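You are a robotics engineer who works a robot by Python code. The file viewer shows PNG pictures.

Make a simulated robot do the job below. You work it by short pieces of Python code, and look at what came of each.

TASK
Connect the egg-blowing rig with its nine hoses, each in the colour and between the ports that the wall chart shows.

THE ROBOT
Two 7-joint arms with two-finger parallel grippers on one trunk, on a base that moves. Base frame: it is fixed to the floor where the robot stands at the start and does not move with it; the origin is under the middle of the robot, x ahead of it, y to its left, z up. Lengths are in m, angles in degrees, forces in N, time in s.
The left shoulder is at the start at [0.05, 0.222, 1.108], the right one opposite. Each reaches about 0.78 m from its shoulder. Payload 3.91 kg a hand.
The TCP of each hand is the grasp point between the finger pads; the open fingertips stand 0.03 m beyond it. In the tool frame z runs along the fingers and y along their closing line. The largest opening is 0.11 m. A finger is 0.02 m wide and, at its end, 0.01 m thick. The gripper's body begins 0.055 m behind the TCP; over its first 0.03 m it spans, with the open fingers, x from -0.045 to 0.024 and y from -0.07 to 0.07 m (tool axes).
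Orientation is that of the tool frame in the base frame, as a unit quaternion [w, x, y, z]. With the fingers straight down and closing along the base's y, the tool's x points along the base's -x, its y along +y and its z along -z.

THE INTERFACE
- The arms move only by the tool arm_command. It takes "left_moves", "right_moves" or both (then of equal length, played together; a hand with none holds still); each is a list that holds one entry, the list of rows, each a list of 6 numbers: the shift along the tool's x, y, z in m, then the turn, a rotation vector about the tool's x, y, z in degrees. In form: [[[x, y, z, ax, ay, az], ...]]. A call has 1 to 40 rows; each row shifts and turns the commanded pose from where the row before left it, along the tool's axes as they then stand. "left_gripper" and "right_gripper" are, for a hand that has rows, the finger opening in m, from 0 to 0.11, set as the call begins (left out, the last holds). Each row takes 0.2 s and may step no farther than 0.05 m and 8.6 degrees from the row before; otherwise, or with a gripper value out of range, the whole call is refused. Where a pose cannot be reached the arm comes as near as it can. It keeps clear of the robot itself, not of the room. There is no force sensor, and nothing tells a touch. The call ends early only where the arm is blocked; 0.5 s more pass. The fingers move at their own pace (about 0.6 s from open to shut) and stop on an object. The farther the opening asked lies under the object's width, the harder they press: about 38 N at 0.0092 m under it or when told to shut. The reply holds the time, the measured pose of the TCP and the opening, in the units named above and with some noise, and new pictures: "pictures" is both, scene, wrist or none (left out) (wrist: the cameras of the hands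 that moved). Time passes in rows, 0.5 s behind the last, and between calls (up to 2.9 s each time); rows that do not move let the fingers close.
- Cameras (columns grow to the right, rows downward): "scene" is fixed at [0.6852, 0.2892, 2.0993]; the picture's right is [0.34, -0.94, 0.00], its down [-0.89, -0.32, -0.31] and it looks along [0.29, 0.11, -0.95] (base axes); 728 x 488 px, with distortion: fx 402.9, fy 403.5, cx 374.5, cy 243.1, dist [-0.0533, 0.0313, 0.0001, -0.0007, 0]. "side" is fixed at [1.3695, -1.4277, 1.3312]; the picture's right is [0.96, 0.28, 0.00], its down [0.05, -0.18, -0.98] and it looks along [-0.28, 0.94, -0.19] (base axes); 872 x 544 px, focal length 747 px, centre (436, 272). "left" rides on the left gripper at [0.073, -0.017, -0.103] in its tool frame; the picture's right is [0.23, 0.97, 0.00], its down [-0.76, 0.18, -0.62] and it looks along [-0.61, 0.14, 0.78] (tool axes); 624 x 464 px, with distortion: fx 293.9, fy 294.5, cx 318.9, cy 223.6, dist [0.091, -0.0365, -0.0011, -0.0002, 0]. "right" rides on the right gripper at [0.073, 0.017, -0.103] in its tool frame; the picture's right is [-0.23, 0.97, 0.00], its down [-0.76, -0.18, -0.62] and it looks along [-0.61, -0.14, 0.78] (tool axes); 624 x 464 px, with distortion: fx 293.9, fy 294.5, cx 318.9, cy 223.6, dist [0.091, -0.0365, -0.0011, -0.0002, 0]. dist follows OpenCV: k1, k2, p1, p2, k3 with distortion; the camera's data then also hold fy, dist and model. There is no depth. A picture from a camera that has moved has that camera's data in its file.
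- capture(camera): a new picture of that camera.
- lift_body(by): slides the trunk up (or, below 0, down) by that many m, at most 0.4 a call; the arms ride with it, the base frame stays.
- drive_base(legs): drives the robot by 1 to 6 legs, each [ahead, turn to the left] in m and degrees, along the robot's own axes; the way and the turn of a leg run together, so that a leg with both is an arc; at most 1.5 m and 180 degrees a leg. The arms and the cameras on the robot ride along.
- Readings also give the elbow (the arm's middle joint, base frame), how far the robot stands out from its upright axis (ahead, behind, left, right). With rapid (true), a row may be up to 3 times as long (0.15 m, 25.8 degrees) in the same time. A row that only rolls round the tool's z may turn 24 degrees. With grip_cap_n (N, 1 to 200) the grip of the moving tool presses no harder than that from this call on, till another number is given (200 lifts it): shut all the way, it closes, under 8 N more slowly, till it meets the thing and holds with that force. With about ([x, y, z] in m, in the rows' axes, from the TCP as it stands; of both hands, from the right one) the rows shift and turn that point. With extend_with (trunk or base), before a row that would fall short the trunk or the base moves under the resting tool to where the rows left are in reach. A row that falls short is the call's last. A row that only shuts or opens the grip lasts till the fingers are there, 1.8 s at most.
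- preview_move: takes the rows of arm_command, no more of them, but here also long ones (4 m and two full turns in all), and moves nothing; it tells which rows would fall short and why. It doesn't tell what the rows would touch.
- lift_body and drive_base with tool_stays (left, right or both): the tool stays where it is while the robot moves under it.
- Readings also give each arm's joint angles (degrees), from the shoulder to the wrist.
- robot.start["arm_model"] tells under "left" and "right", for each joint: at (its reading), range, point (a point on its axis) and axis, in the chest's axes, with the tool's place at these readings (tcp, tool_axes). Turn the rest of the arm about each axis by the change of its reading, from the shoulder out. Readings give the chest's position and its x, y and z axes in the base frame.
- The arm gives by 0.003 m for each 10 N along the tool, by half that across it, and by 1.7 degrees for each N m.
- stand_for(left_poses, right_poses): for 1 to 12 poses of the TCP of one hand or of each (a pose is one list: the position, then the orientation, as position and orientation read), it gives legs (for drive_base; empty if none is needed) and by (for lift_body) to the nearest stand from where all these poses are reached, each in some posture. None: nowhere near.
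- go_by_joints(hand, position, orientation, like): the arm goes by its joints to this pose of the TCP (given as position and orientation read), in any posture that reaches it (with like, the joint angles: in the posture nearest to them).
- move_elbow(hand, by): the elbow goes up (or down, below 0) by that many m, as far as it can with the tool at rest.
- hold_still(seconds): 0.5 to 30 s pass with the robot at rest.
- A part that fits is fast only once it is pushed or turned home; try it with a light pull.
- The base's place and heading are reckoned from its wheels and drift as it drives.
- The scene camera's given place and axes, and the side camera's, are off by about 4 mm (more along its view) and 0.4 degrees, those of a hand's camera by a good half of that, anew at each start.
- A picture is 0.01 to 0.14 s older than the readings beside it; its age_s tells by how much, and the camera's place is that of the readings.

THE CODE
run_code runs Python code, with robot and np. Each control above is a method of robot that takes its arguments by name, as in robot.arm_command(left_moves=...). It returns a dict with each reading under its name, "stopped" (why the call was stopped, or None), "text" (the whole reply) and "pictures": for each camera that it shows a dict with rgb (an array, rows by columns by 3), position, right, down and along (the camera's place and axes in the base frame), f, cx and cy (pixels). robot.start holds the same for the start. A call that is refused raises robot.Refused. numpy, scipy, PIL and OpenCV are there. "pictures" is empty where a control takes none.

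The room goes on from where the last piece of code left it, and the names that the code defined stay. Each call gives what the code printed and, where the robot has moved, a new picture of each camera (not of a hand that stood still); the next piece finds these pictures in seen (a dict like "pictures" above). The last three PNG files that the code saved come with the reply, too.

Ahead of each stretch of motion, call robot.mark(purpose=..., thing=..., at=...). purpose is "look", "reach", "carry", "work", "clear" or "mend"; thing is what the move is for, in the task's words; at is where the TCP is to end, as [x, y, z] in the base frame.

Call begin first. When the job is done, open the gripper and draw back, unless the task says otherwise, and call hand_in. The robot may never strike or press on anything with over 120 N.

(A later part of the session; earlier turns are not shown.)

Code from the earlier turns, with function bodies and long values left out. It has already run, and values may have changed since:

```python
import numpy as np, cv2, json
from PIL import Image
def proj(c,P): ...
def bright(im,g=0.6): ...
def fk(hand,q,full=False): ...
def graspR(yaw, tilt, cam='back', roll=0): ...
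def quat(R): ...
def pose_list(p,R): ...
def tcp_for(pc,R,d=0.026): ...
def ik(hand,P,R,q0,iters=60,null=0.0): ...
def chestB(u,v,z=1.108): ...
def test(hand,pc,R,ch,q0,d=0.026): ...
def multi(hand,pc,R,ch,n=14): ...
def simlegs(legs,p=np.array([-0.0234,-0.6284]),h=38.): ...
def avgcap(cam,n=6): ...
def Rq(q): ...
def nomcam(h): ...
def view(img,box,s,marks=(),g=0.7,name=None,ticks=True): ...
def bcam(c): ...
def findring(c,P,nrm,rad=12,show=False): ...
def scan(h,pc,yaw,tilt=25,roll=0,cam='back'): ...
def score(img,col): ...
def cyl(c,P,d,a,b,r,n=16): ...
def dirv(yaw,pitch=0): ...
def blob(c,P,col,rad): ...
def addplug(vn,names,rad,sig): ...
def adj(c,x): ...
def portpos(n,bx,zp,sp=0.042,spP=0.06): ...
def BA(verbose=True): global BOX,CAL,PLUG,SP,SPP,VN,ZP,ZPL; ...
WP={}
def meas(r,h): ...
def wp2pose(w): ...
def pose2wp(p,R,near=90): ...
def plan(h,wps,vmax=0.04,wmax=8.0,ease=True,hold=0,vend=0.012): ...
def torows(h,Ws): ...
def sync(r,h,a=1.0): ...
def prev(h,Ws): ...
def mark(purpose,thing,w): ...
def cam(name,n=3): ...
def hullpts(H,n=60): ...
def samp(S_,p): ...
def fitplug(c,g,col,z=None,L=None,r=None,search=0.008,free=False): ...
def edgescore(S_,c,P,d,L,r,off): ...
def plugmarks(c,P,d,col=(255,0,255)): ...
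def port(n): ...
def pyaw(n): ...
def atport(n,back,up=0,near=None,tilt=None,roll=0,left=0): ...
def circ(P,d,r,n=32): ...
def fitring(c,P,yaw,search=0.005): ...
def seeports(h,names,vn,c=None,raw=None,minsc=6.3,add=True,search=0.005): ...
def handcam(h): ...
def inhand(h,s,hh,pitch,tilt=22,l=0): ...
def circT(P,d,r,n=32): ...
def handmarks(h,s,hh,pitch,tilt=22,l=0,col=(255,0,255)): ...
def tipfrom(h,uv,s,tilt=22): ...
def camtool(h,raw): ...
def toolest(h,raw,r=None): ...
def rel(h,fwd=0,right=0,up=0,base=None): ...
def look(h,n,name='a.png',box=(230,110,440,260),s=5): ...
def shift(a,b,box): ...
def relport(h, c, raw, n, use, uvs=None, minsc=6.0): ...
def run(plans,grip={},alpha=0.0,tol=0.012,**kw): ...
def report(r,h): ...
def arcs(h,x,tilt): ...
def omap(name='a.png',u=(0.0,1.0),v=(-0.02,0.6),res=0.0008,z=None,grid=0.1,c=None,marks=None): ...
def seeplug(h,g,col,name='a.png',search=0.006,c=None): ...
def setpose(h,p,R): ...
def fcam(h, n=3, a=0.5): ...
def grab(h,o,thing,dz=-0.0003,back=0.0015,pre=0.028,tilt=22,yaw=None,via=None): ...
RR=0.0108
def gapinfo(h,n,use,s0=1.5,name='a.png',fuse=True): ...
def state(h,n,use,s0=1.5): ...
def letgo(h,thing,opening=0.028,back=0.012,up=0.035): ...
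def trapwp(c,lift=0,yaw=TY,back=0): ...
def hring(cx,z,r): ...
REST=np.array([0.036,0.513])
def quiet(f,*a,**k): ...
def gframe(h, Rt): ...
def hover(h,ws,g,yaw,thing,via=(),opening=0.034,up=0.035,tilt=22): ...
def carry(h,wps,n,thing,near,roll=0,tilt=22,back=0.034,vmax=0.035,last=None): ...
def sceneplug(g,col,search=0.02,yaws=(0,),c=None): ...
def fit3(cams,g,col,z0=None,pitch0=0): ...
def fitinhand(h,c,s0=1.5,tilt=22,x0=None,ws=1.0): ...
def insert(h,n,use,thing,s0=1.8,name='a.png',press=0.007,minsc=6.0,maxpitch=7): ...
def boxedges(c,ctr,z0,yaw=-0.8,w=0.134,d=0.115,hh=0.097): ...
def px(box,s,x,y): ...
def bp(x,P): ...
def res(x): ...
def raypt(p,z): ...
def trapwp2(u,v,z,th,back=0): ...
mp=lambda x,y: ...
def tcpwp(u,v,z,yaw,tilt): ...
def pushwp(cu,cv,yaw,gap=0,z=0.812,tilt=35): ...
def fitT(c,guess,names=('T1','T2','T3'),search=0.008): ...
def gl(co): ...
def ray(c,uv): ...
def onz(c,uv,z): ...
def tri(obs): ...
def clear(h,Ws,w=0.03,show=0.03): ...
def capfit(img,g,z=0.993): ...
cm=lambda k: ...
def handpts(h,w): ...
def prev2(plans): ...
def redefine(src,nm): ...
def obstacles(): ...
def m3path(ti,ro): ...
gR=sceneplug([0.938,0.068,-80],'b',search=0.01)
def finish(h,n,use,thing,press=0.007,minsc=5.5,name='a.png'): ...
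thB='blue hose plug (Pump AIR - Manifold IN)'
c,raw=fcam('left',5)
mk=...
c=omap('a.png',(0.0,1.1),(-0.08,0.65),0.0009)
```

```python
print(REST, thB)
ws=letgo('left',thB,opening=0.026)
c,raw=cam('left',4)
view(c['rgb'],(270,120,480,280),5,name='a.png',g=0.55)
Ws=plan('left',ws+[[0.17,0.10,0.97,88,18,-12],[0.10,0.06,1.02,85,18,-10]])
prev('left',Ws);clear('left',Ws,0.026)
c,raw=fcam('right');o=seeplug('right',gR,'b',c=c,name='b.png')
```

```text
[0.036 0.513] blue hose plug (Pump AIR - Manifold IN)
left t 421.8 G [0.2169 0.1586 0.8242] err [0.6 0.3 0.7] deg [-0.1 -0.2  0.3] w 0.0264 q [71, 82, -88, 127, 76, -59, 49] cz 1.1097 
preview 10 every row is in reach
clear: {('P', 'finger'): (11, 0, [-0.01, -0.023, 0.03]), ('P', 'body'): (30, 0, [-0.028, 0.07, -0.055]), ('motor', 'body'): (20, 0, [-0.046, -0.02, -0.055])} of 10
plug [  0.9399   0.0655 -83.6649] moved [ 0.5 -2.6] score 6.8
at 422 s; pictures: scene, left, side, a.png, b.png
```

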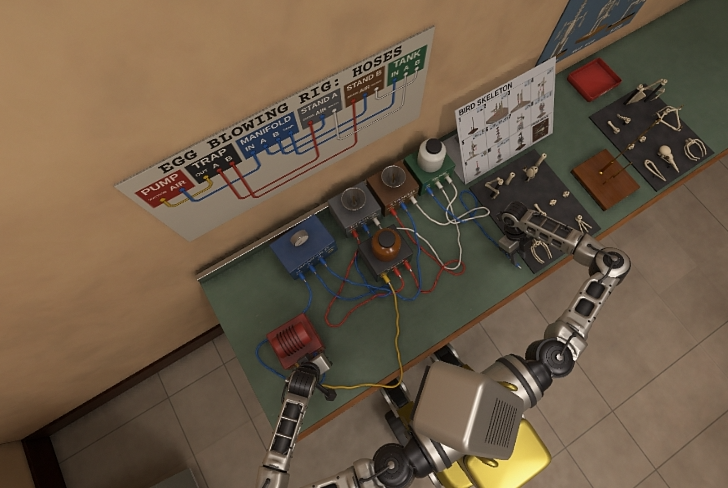

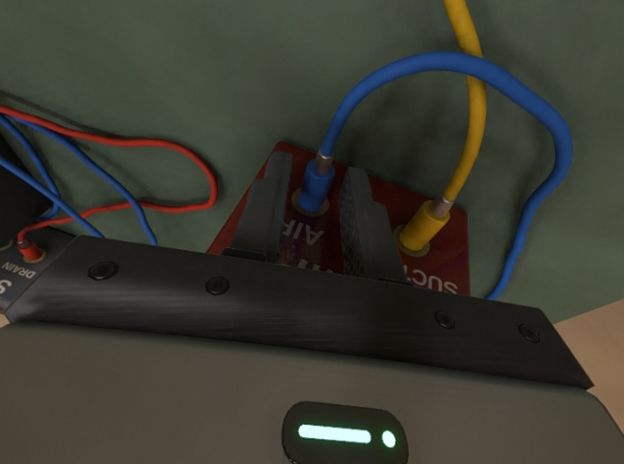

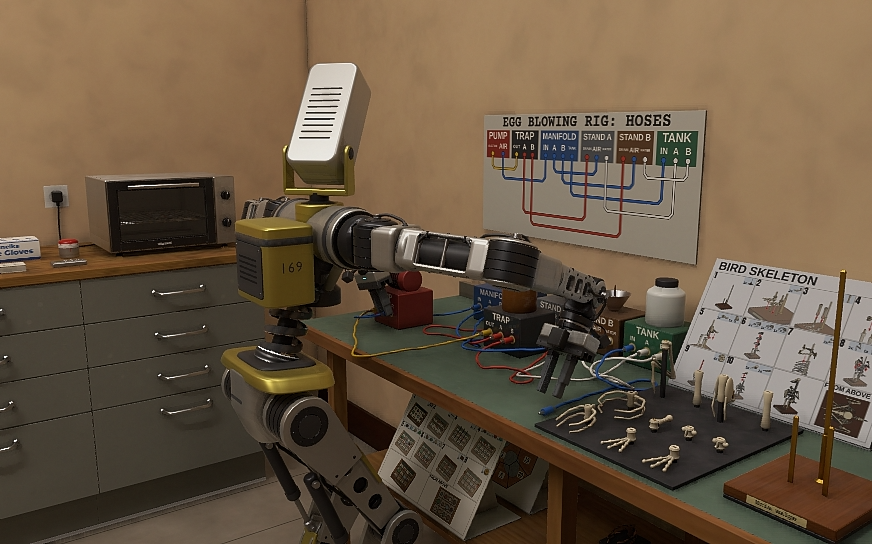

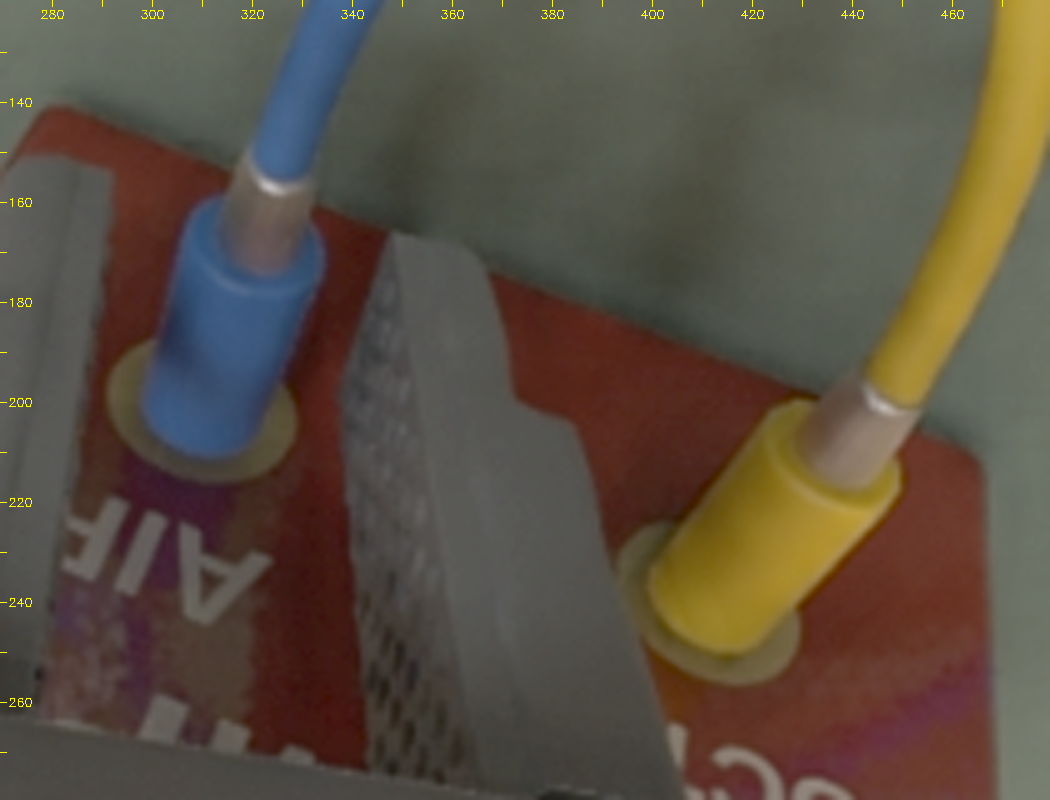

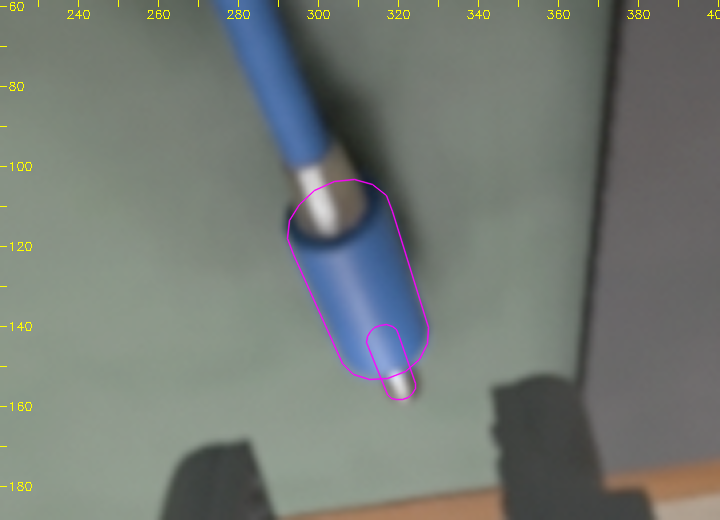

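```python
mark('clear',thB,Ws[-1]);run({'left':Ws})
th='blue hose plug (Manifold TANK - Tank IN)'
c=omap('a.png',(0.72,1.04),(0.16,0.48),0.00035,grid=0.05)
sd=cam('side',8)[0]
view(sd['rgb'],(520,325,700,425),6,name='b.png',g=0.7)
w=[o[0]-0.0015*dirv(o[2])[0],o[1]-0.0015*dirv(o[2])[1],ZPL+0.0012,-85,30,0]
clear('right',[np.array(w)],0.026);prev('right',[np.array(w)])
```

```text
left t 424.2 G [0.101  0.0598 1.022 ] err [ 1.  -0.1  2. ] deg [-0.2 -0.1 -0. ] w 0.0264 q [92, 112, -65, 129, 112, -92, 18] cz 1.1087 
clear: {('ribs', 'finger'): (14, 0, [-0.01, 0.027, 0.0]), ('ribs', 'body'): (26, 0, [0.093, 0.039, -0.09])} of 1
preview 1 every row is in reach
at 424 s; pictures: scene, left, side, a.png, b.png
```

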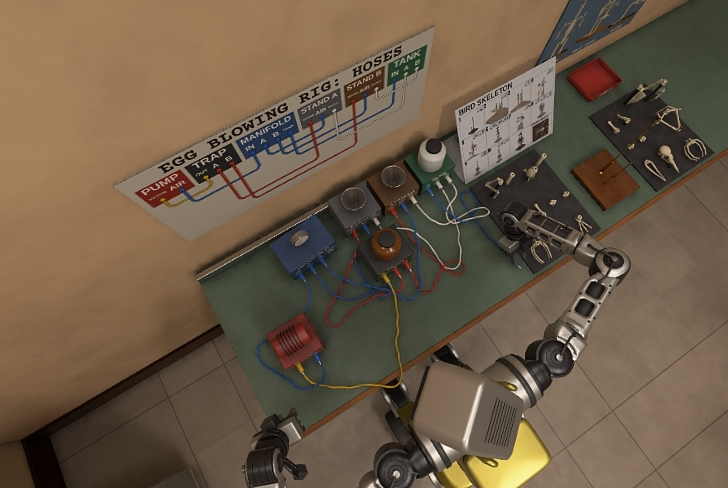

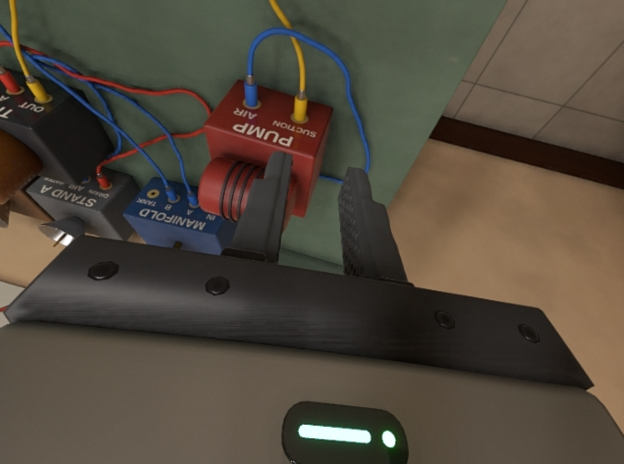

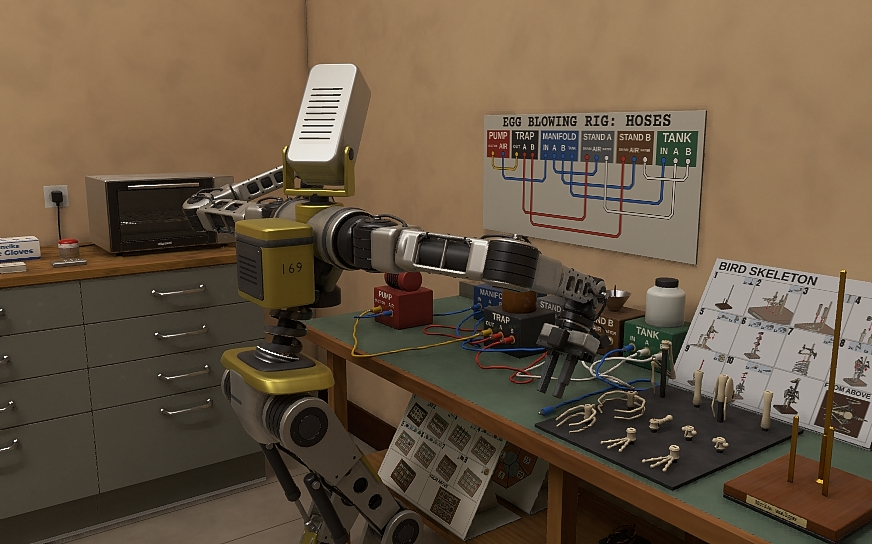

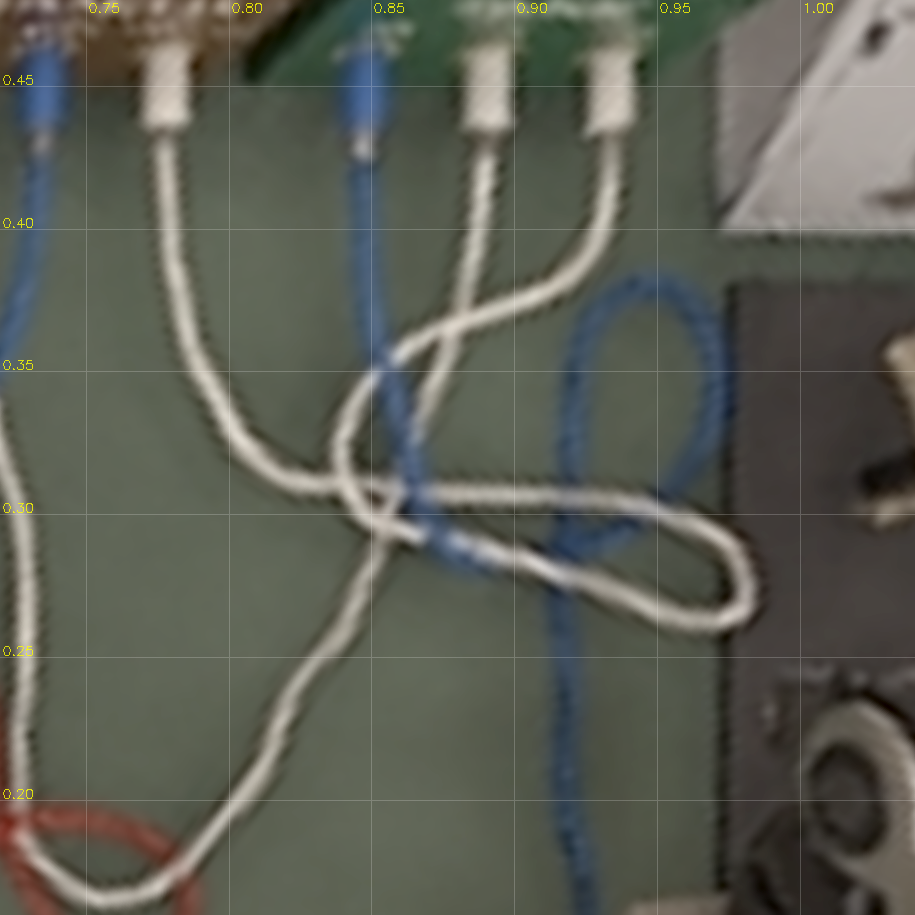

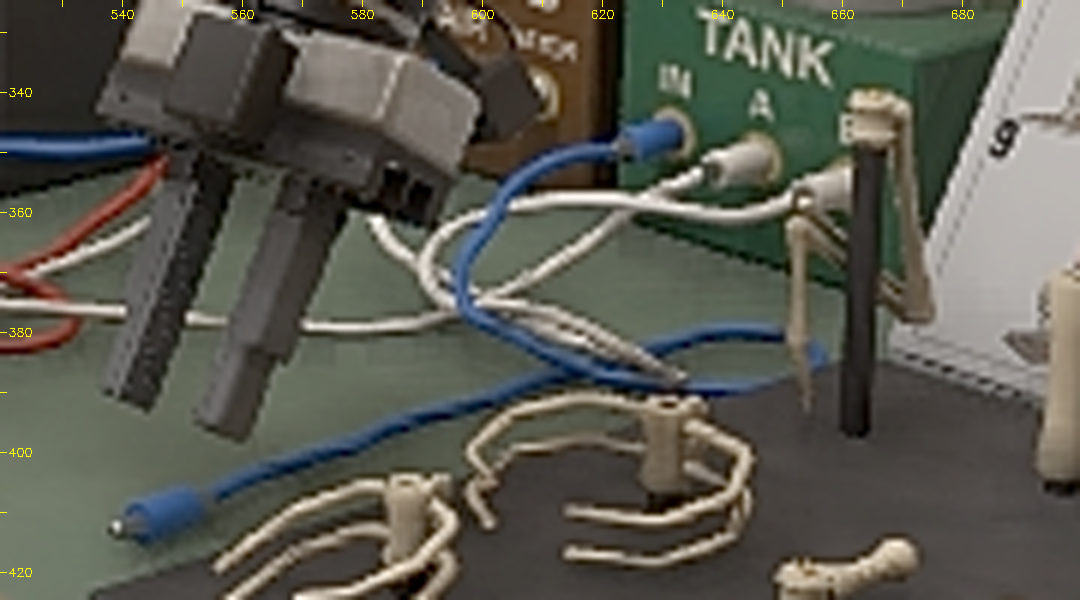

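```python
grab('right',o,th,pre=0.026,tilt=30,dz=0.0012,yaw=-84.5)
c,raw=fcam('right',4);x,mk=fitinhand('right',c,1.8,tilt=30)
view(c['rgb'],(270,120,370,240),6,mk,g=0.5,name='a.png')
wps=[rel('right',0.004,0.002,0.025),[0.89,0.015,0.86,-100,30,0],[0.77,-0.015,0.875,-125,30,0],[0.64,-0.01,0.89,-148,30,0]]
Ws=plan('right',wps,vmax=0.03);prev('right',Ws);clear('right',Ws,0.013)
```

```text
right t 425.3 G [0.9395 0.0678 0.7893] err [-0.3  0.9 -0.7] deg [-0.2 -0.3 -0.2] w 0.0256 q [86, 74, -110, 93, 94, -96, -168] cz 1.1088 
right t 425.8 G [0.9394 0.0679 0.7891] err [-0.3  1.  -0.9] deg [-0.2 -0.3 -0.2] w 0.0122 q [86, 74, -110, 93, 94, -96, -168] cz 1.1087 
in hand s,h,pitch,l [ 1.84 -2.87  5.59  0.06] score 2.08
preview 14 every row is in reach
clear: {('ribs', 'finger'): (23, 0, [0.01, 0.02, 0.0])} of 14
at 426 s; pictures: scene, right, side, a.png
```

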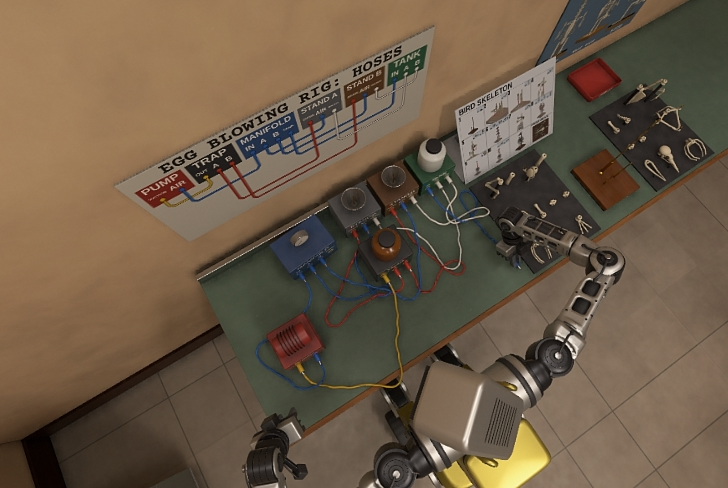

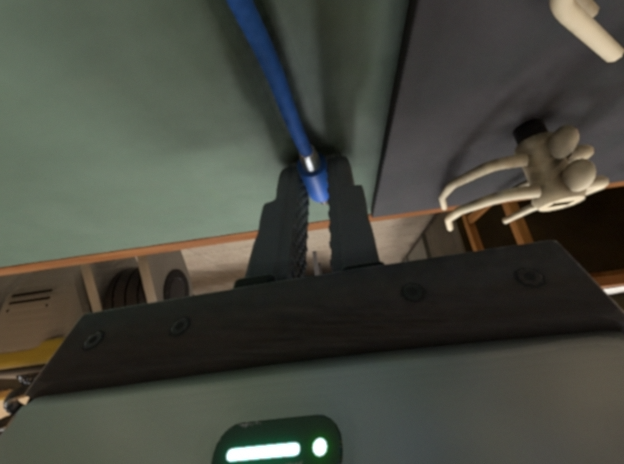

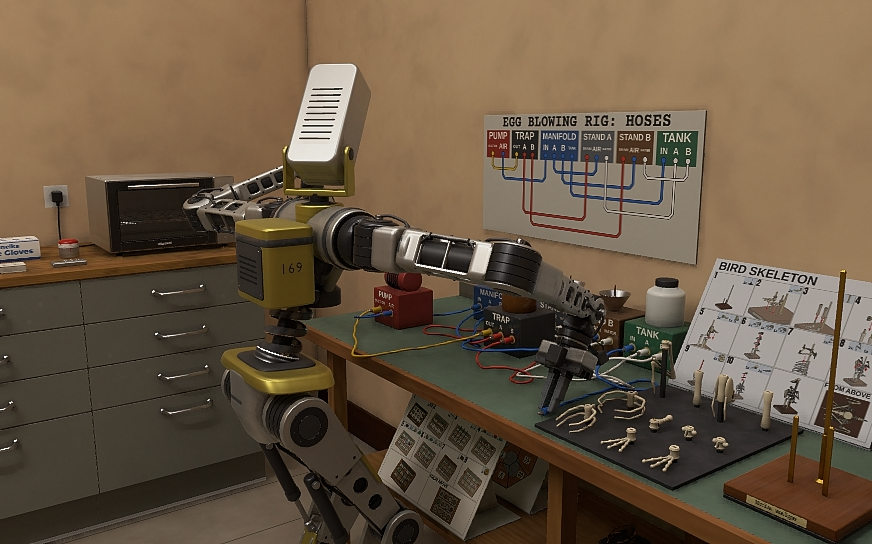

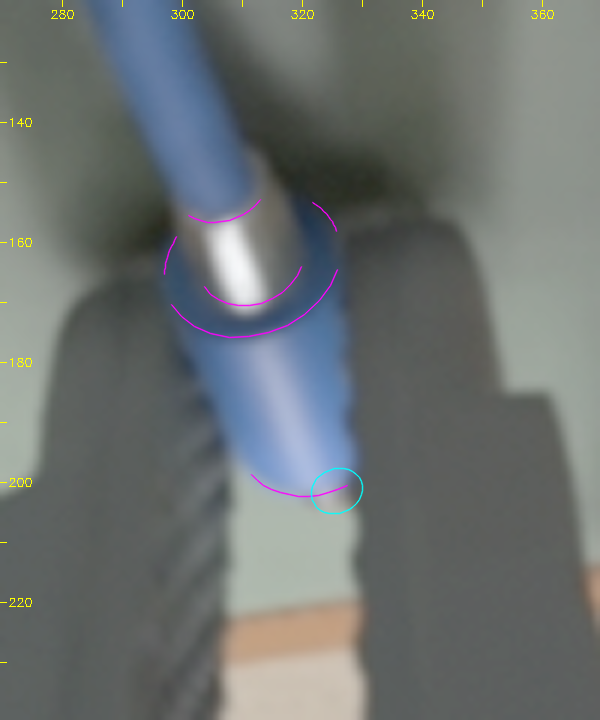

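```python
mark('carry',th,atport('M4',0.015,0.002,-265,30,10))
run({'right':Ws})
c=omap('a.png',(0.3,1.05),(-0.08,0.52),0.0007)
sd=cam('side',8)[0]
view(sd['rgb'],(440,290,700,425),4,name='b.png',g=0.7)
```

```text
right t 429.1 G [ 0.6413 -0.0108  0.8903] err [ 1.3 -0.8  0.3] deg [-0.1  0.  -0. ] w 0.0125 q [89, 74, -99, 143, 108, -68, -60] cz 1.113
at 429 s; pictures: scene, right, side, a.png, b.png
```

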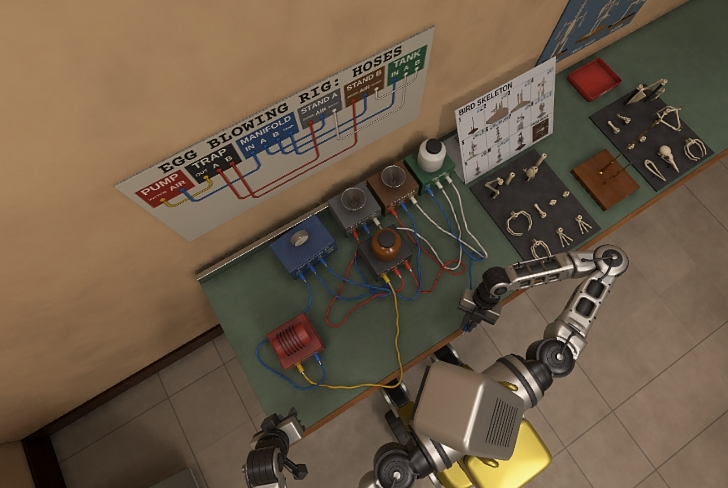

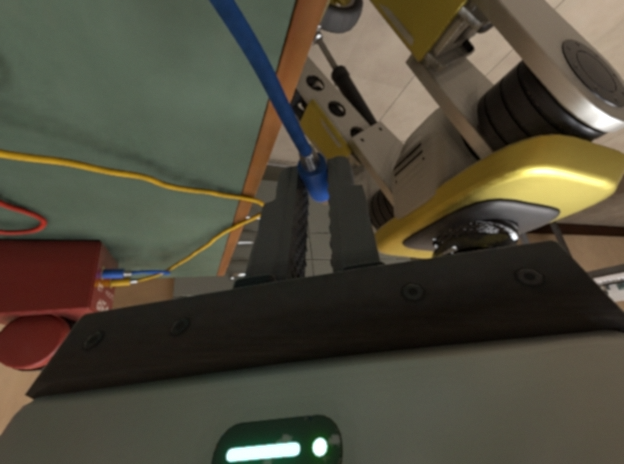

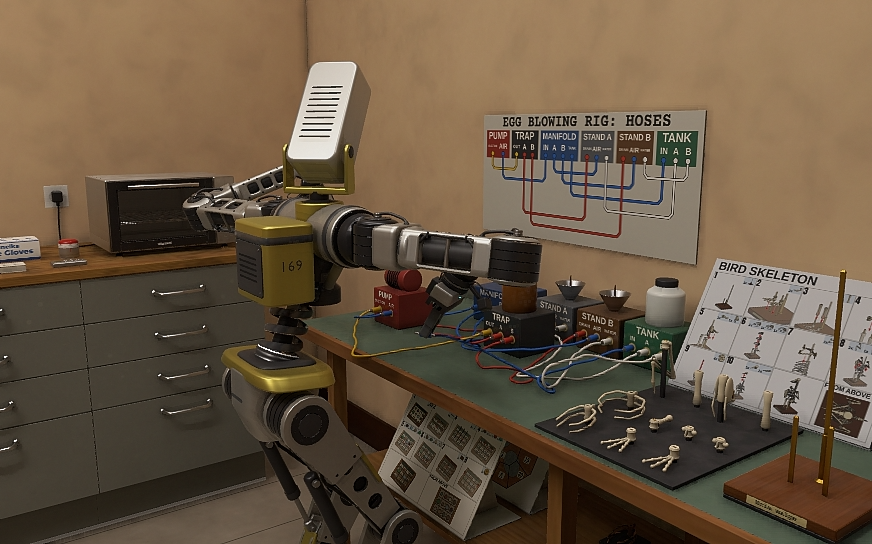

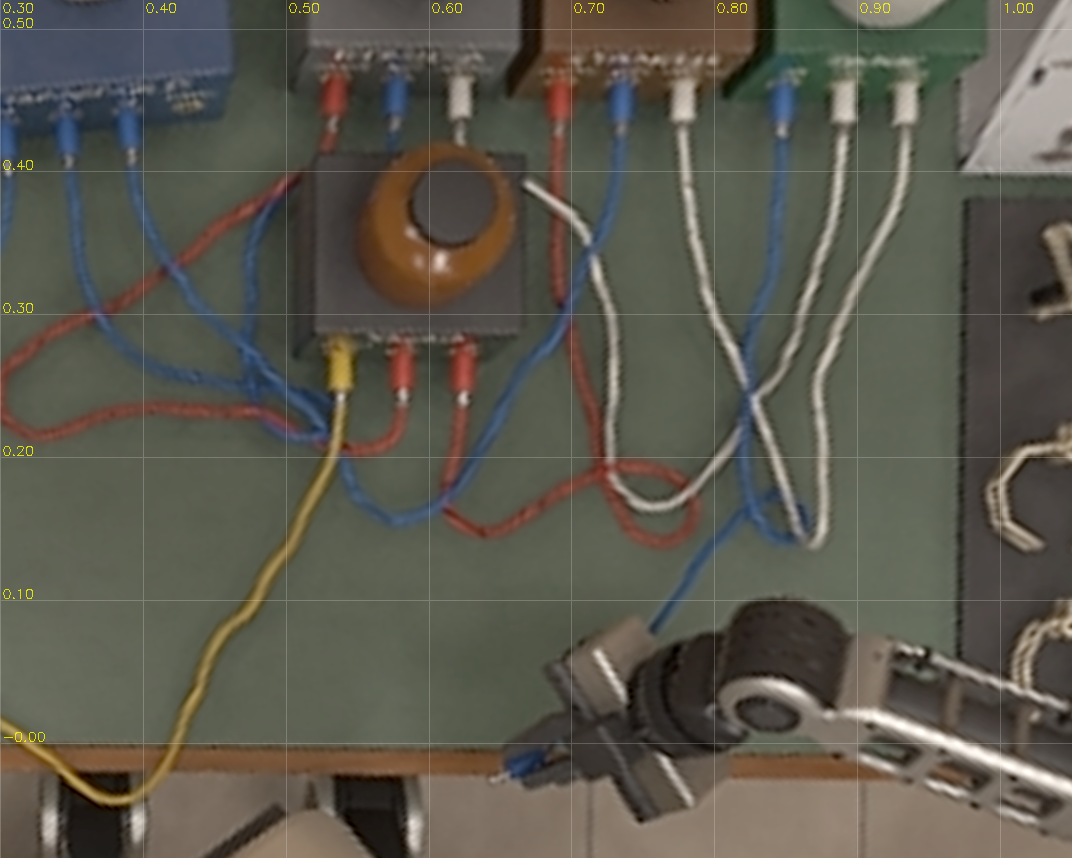

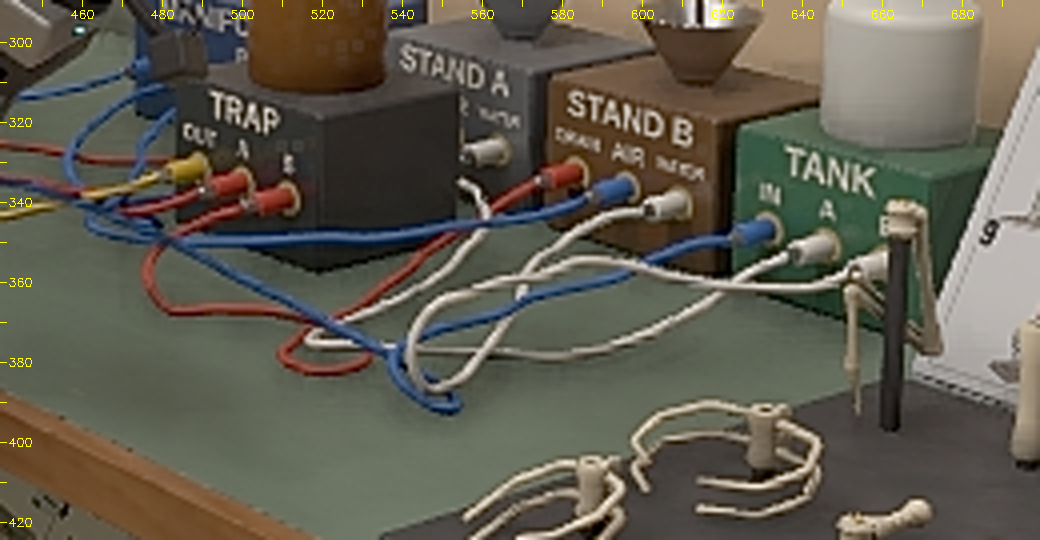

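```python
c=omap('a.png',(0.72,0.94),(0.08,0.30),0.00025,grid=0.05,c=cam('scene',12)[0])
sd=cam('side',12)[0]
view(sd['rgb'],(500,345,590,405),12,name='b.png',g=0.7)
Image.fromarray(bright(avgcap('left',3)['rgb'],0.7)).save('c.png')
```

```text
at 429 s; pictures: a.png, b.png, c.png
```

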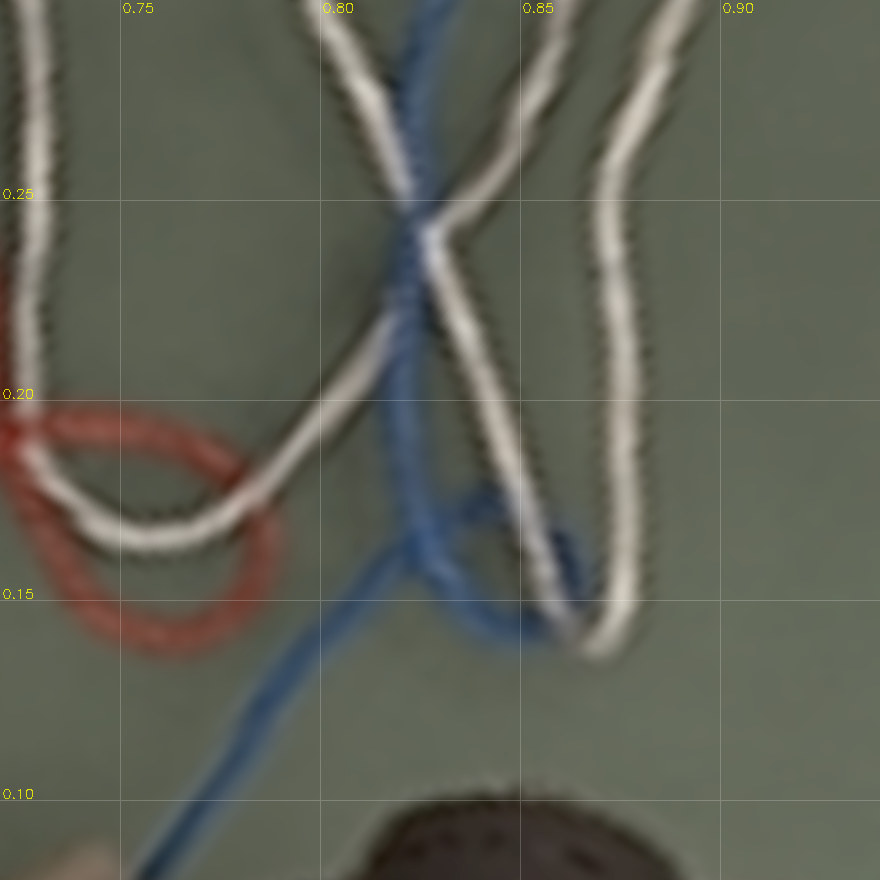

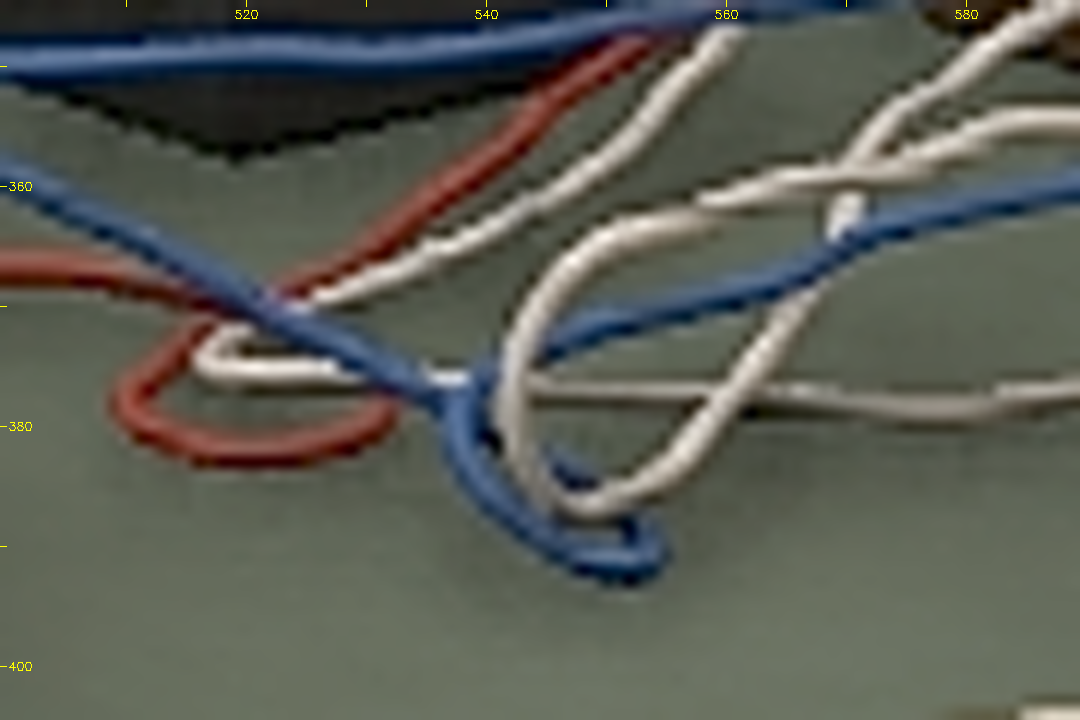

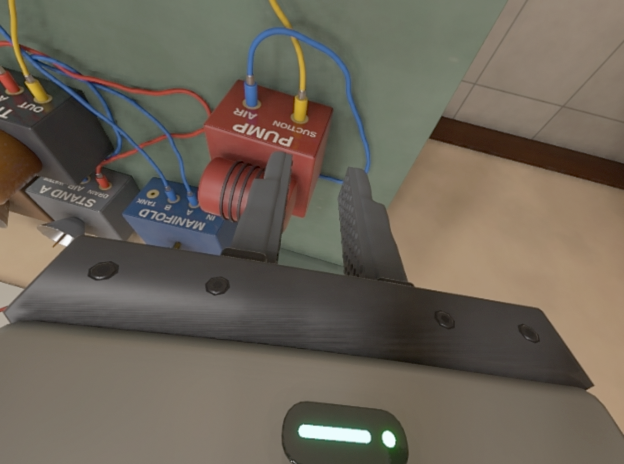

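```python
wps=[[0.575,0.0,0.915,-158,30,0],[0.535,0.03,1.02,-172,29,0]]
Ws=plan('right',wps,vmax=0.025)
if prev('right',Ws):
    clear('right',Ws,0.013);run({'right':Ws})
    c=omap('a.png',(0.3,1.05),(-0.08,0.52),0.0007)
    sd=cam('side',8)[0]
    view(sd['rgb'],(420,250,700,425),4,name='b.png',g=0.7)
```

```text
preview 9 right hand would fall short: row 3 (row 3: joint 4 at its end (1 is at the shoulder); short by 0.011 m and 2.0 degrees; another posture of the arm reaches the last pose; with extend_with the robot looks for a place from which the rows are in reach)
at 429 s; pictures: scene, side
```

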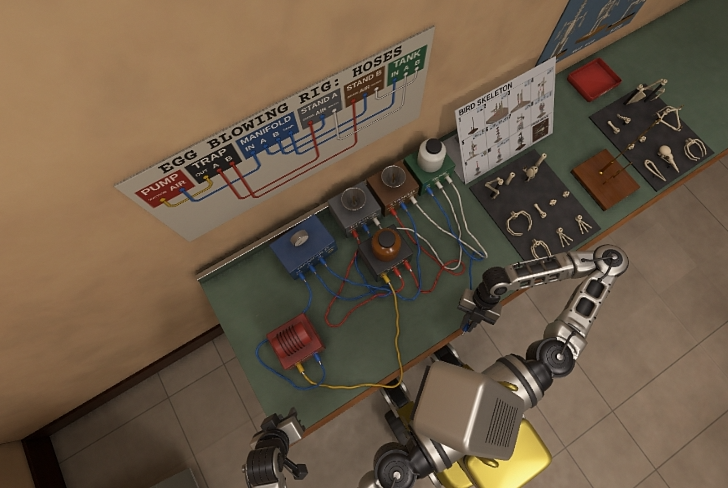

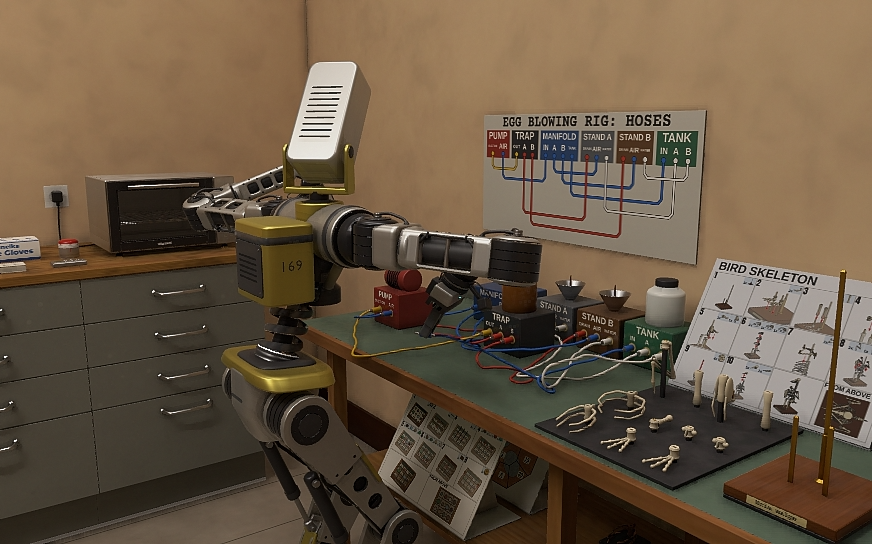

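```python
wps=[[0.57,0.025,0.905,-154,30,0],[0.50,0.06,0.955,-164,30,0],[0.47,0.085,1.02,-175,29,0]]
Ws=plan('right',wps,vmax=0.025)
if prev('right',Ws):
    clear('right',Ws,0.013);run({'right':Ws})
    c=omap('a.png',(0.3,1.05),(-0.08,0.52),0.0007)
    sd=cam('side',8)[0]
    view(sd['rgb'],(420,250,700,425),4,name='b.png',g=0.7)
```

```text
preview 11 every row is in reach
clear: {} of 11
right t 432.1 G [0.4696 0.0839 1.0209] err [-0.4 -1.1  0.9] deg [-0.   0.1  0.1] w 0.0125 q [112, 33, -91, 123, 115, -61, -8] cz 1.1118
at 434 s; pictures: scene, right, side, a.png, b.png
```

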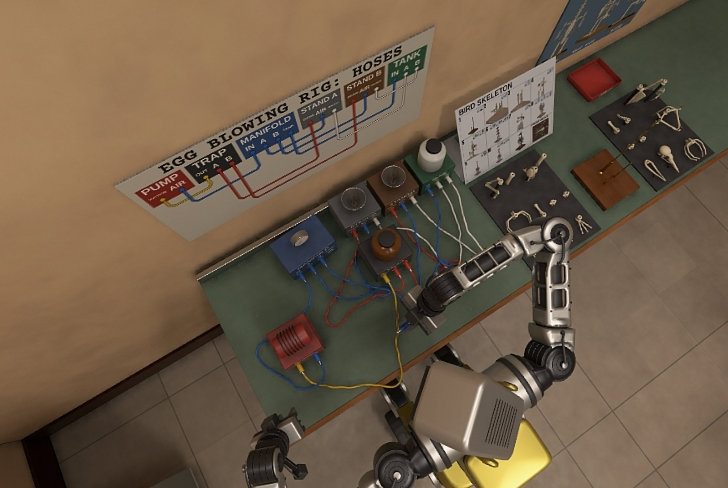

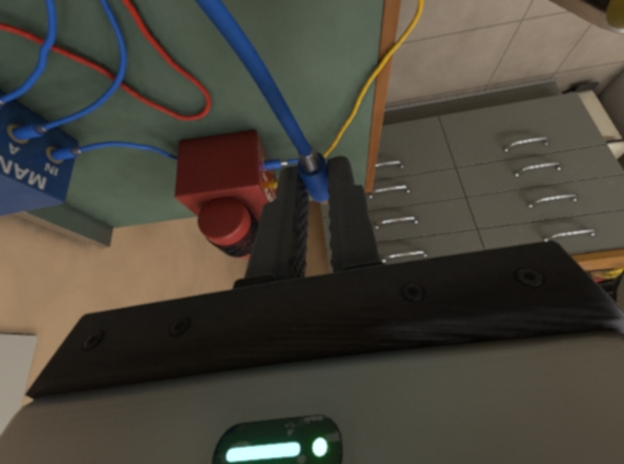

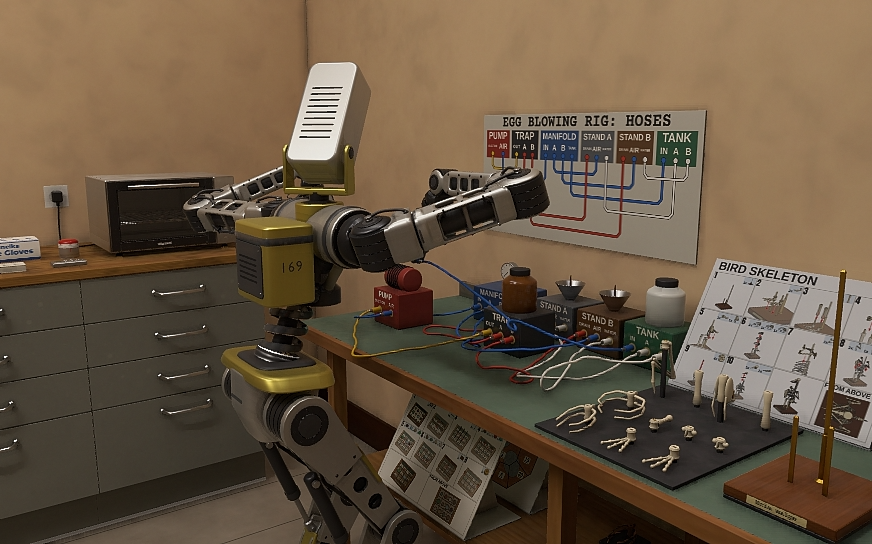

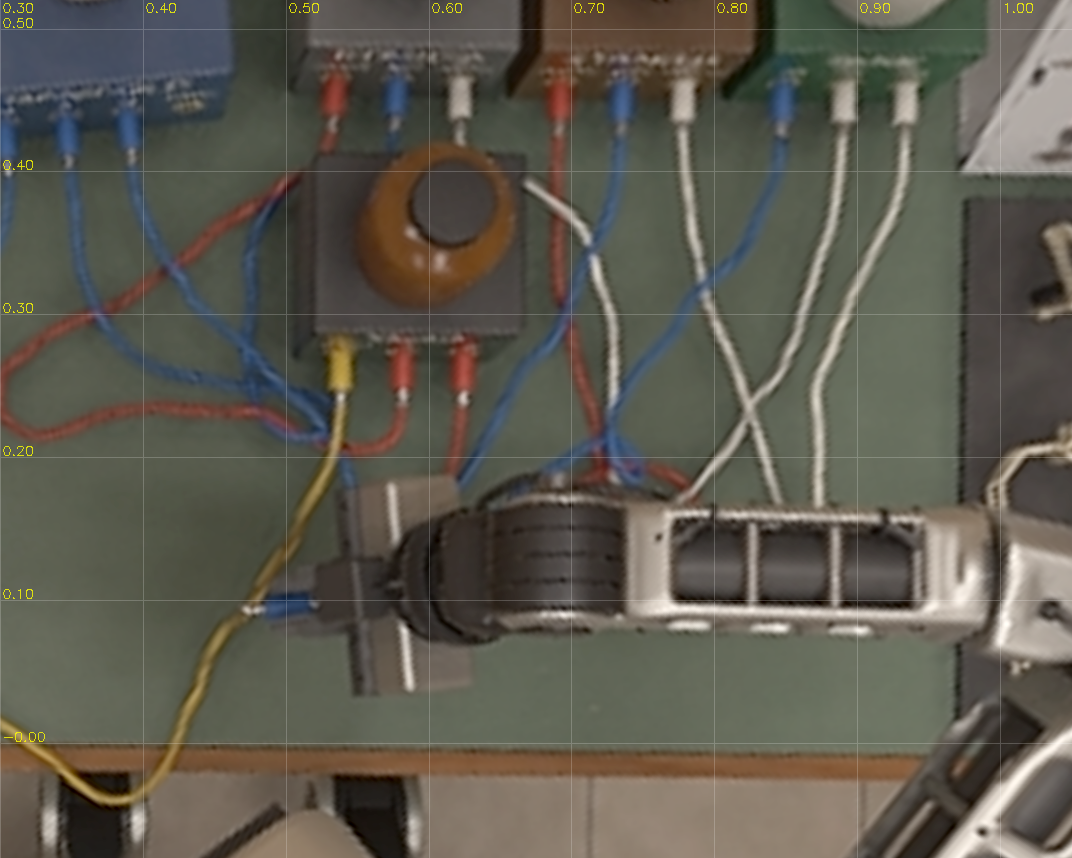

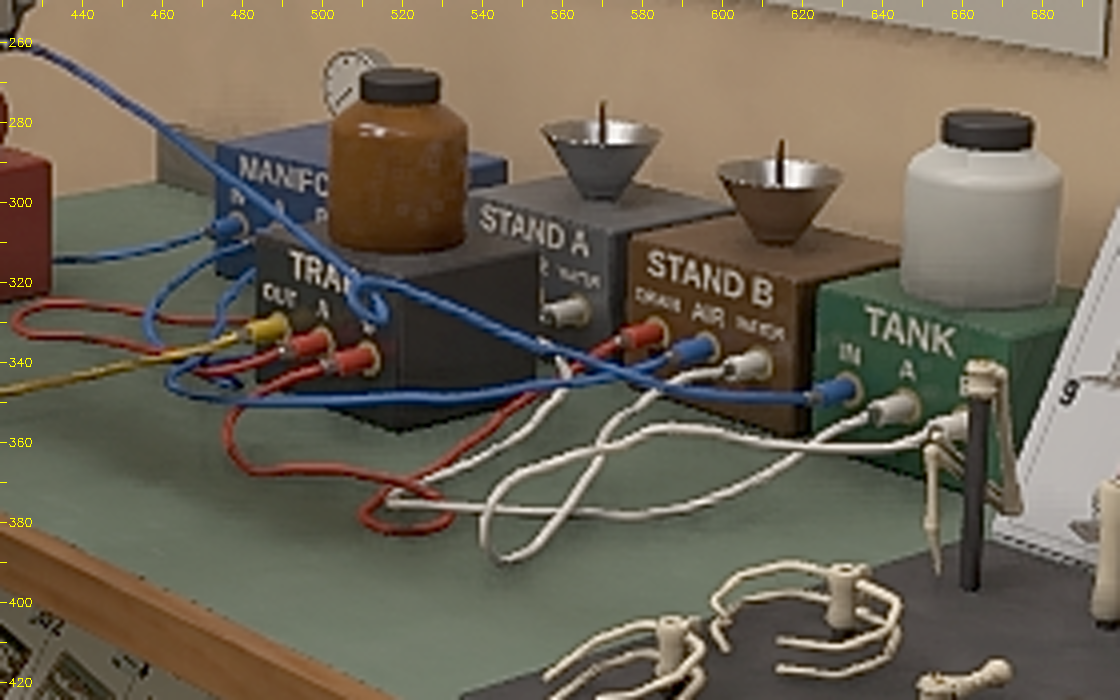

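```python
print([ (j['range']) for j in robot.start['arm_model']['right']['joints']] if 'joints' in robot.start['arm_model']['right'] else robot.start['arm_model']['right'])
sd=cam('side',12)[0];view(sd['rgb'],(495,305,535,340),20,name='b.png',g=0.7)
for yw,ro,ti in[(-160,50,29),(-160,70,29),(-150,70,29),(-150,90,25),(-140,90,20),(-150,110,20)]:
    Ws=plan('right',[[0.475,0.085,1.05,yw,ti,ro]]);print(yw,ro,ti);prev('right',Ws);clear('right',Ws,0.013)
```

```text
{'at': [101.98, 5.21, -78.11, 84.19, -79.1, 103.87, -98.44], 'range': [[-66.0, 170.0], [-23.0, 147.0], [-147.0, 147.0], [2.0, 144.0], [-164.0, 164.0], [-115.0, 115.0], [-172.0, 172.0]], 'point': [[0.05, -0.1578, 0.0], [0.05, -0.2222, 0.0], [0.137, -0.2303, 0.0185], [0.3408, -0.2298, 0.0659], [0.3732, -0.145, 0.0917], [0.4012, 0.043, 0.1387], [0.4011, 0.043, 0.0837]], 'axis': [[0.0, -1.0, 0.0], [0.2076, 0.0, -0.9782], [0.9742, -0.0908, 0.2068], [-0.2215, -0.2052, 0.9533], [0.1426, 0.9603, 0.2398], [-0.9892, 0.1468, 0.0001], [-0.0001, 0.0001, -1.0]], 'slides': [False, False, False, False, False, False, False], 'tcp': [0.4011, 0.043, -0.0513], 'tool_axes': [[-1.0, 0.0001, 0.0001], [0.0001, 1.0, 0.0001], [-0.0001, 0.0001, -1.0]]}
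-160 50 29
preview 7 every row is in reach
clear: {} of 7
-160 70 29
preview 9 every row is in reach
clear: {} of 9
-150 70 29
preview 10 right hand would fall short: row 10 (row 10: joint 5, 6 at its end (1 is at the shoulder); short by 0.001 m and 3.0 degrees; the last pose is in reach with the trunk moved by 0.05 m; with extend_with the robot looks for a place from which the rows are in reach)
clear: {} of 10
-150 90 25
preview 12 right hand would fall short: row 10, 11, 12 (row 10: joint 5, 6 at its end (1 is at the shoulder); short by 0.002 m and 5.0 degrees; no clear posture reaches the last pose from here; it does with the base 0.1 m ahead and 0.0 to the left; it does with the tool turned by [0.0, 0.0, -15.0] degrees about the base axes; with extend_with the robot looks for a place from which the rows are in reach)
clear: {} of 12
-140 90 20
preview 13 right hand would fall short: row 10, 11, 12, 13 (row 10: joint 5, 6 at its end (1 is at the shoulder); short by 0.003 m and 7.0 degrees; no clear posture reaches the last pose from here; it does with the tool turned by [0.0, 0.0, -30.0] degrees about the base axes; with extend_with the robot looks for a place from which the rows are in reach)
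clear: {} of 13
-150 110 20
preview 15 right hand would fall short: row 11, 12, 13, 14, 15 (row 11: joint 5, 6 at its end (1 is at the shoulder); short by 0.002 m and 7.0 degrees; no clear posture reaches the last pose from here; it does with the base 0.1 m ahead and 0.0 to the left; it does with the tool turned by [-27.0, 13.0, -4.0] degrees about the base axes; with extend_with the robot looks for a place from which the rows are in reach)
clear: {} of 15
at 434 s; pictures: scene, side, b.png
```

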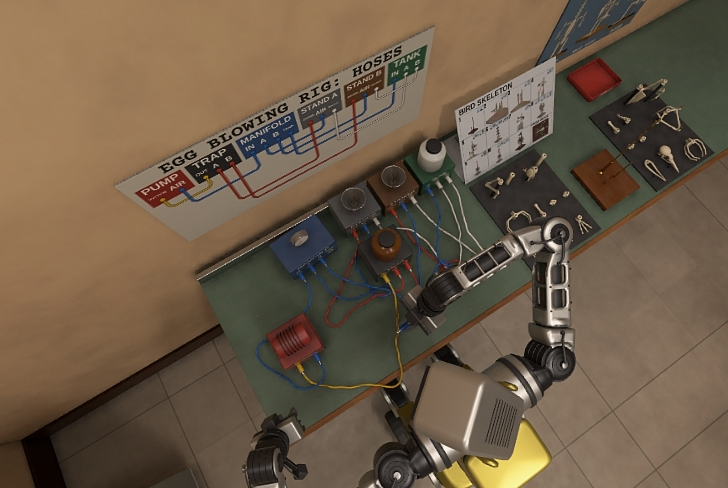

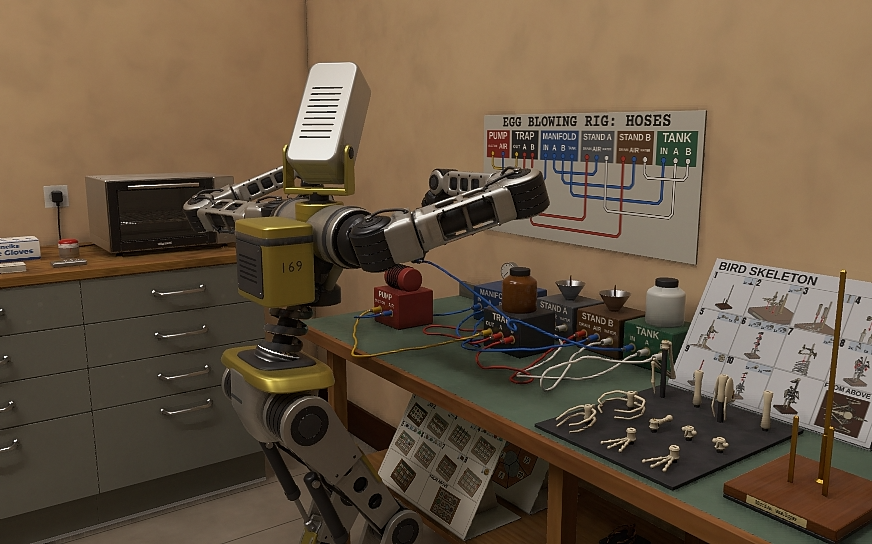

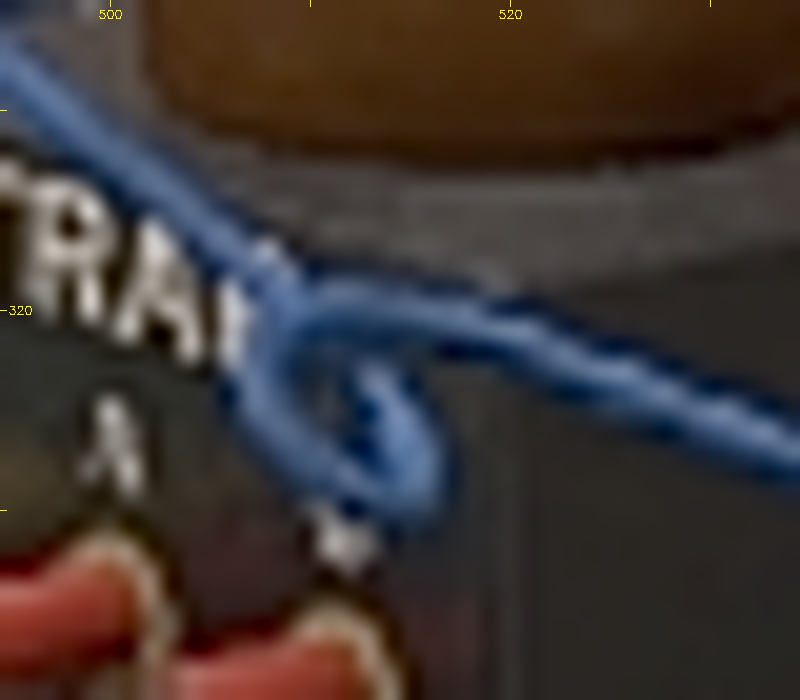

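```python
def kinkview():
    c=omap('a.png',(0.4,1.0),(0.0,0.52),0.0007)
    sd=cam('side',8)[0]
    view(sd['rgb'],(420,250,660,385),4.5,name='b.png',g=0.7)
w=[0.468,0.078,1.04,-160,29,68]
Ws=plan('right',[w])
if prev('right',Ws):
    mark('mend','kink in the '+th.replace(' plug',''),w)
    run({'right':Ws});kinkview()
```

```text
preview 9 every row is in reach
right t 435.8 G [0.467  0.0762 1.0413] err [-1.1 -1.8  1.4] deg [0.2 0.  0.1] w 0.0118 q [89, 10, -88, 72, 159, -107, -16] cz 1.1118
at 440 s; pictures: scene, right, side, a.png, b.png
```

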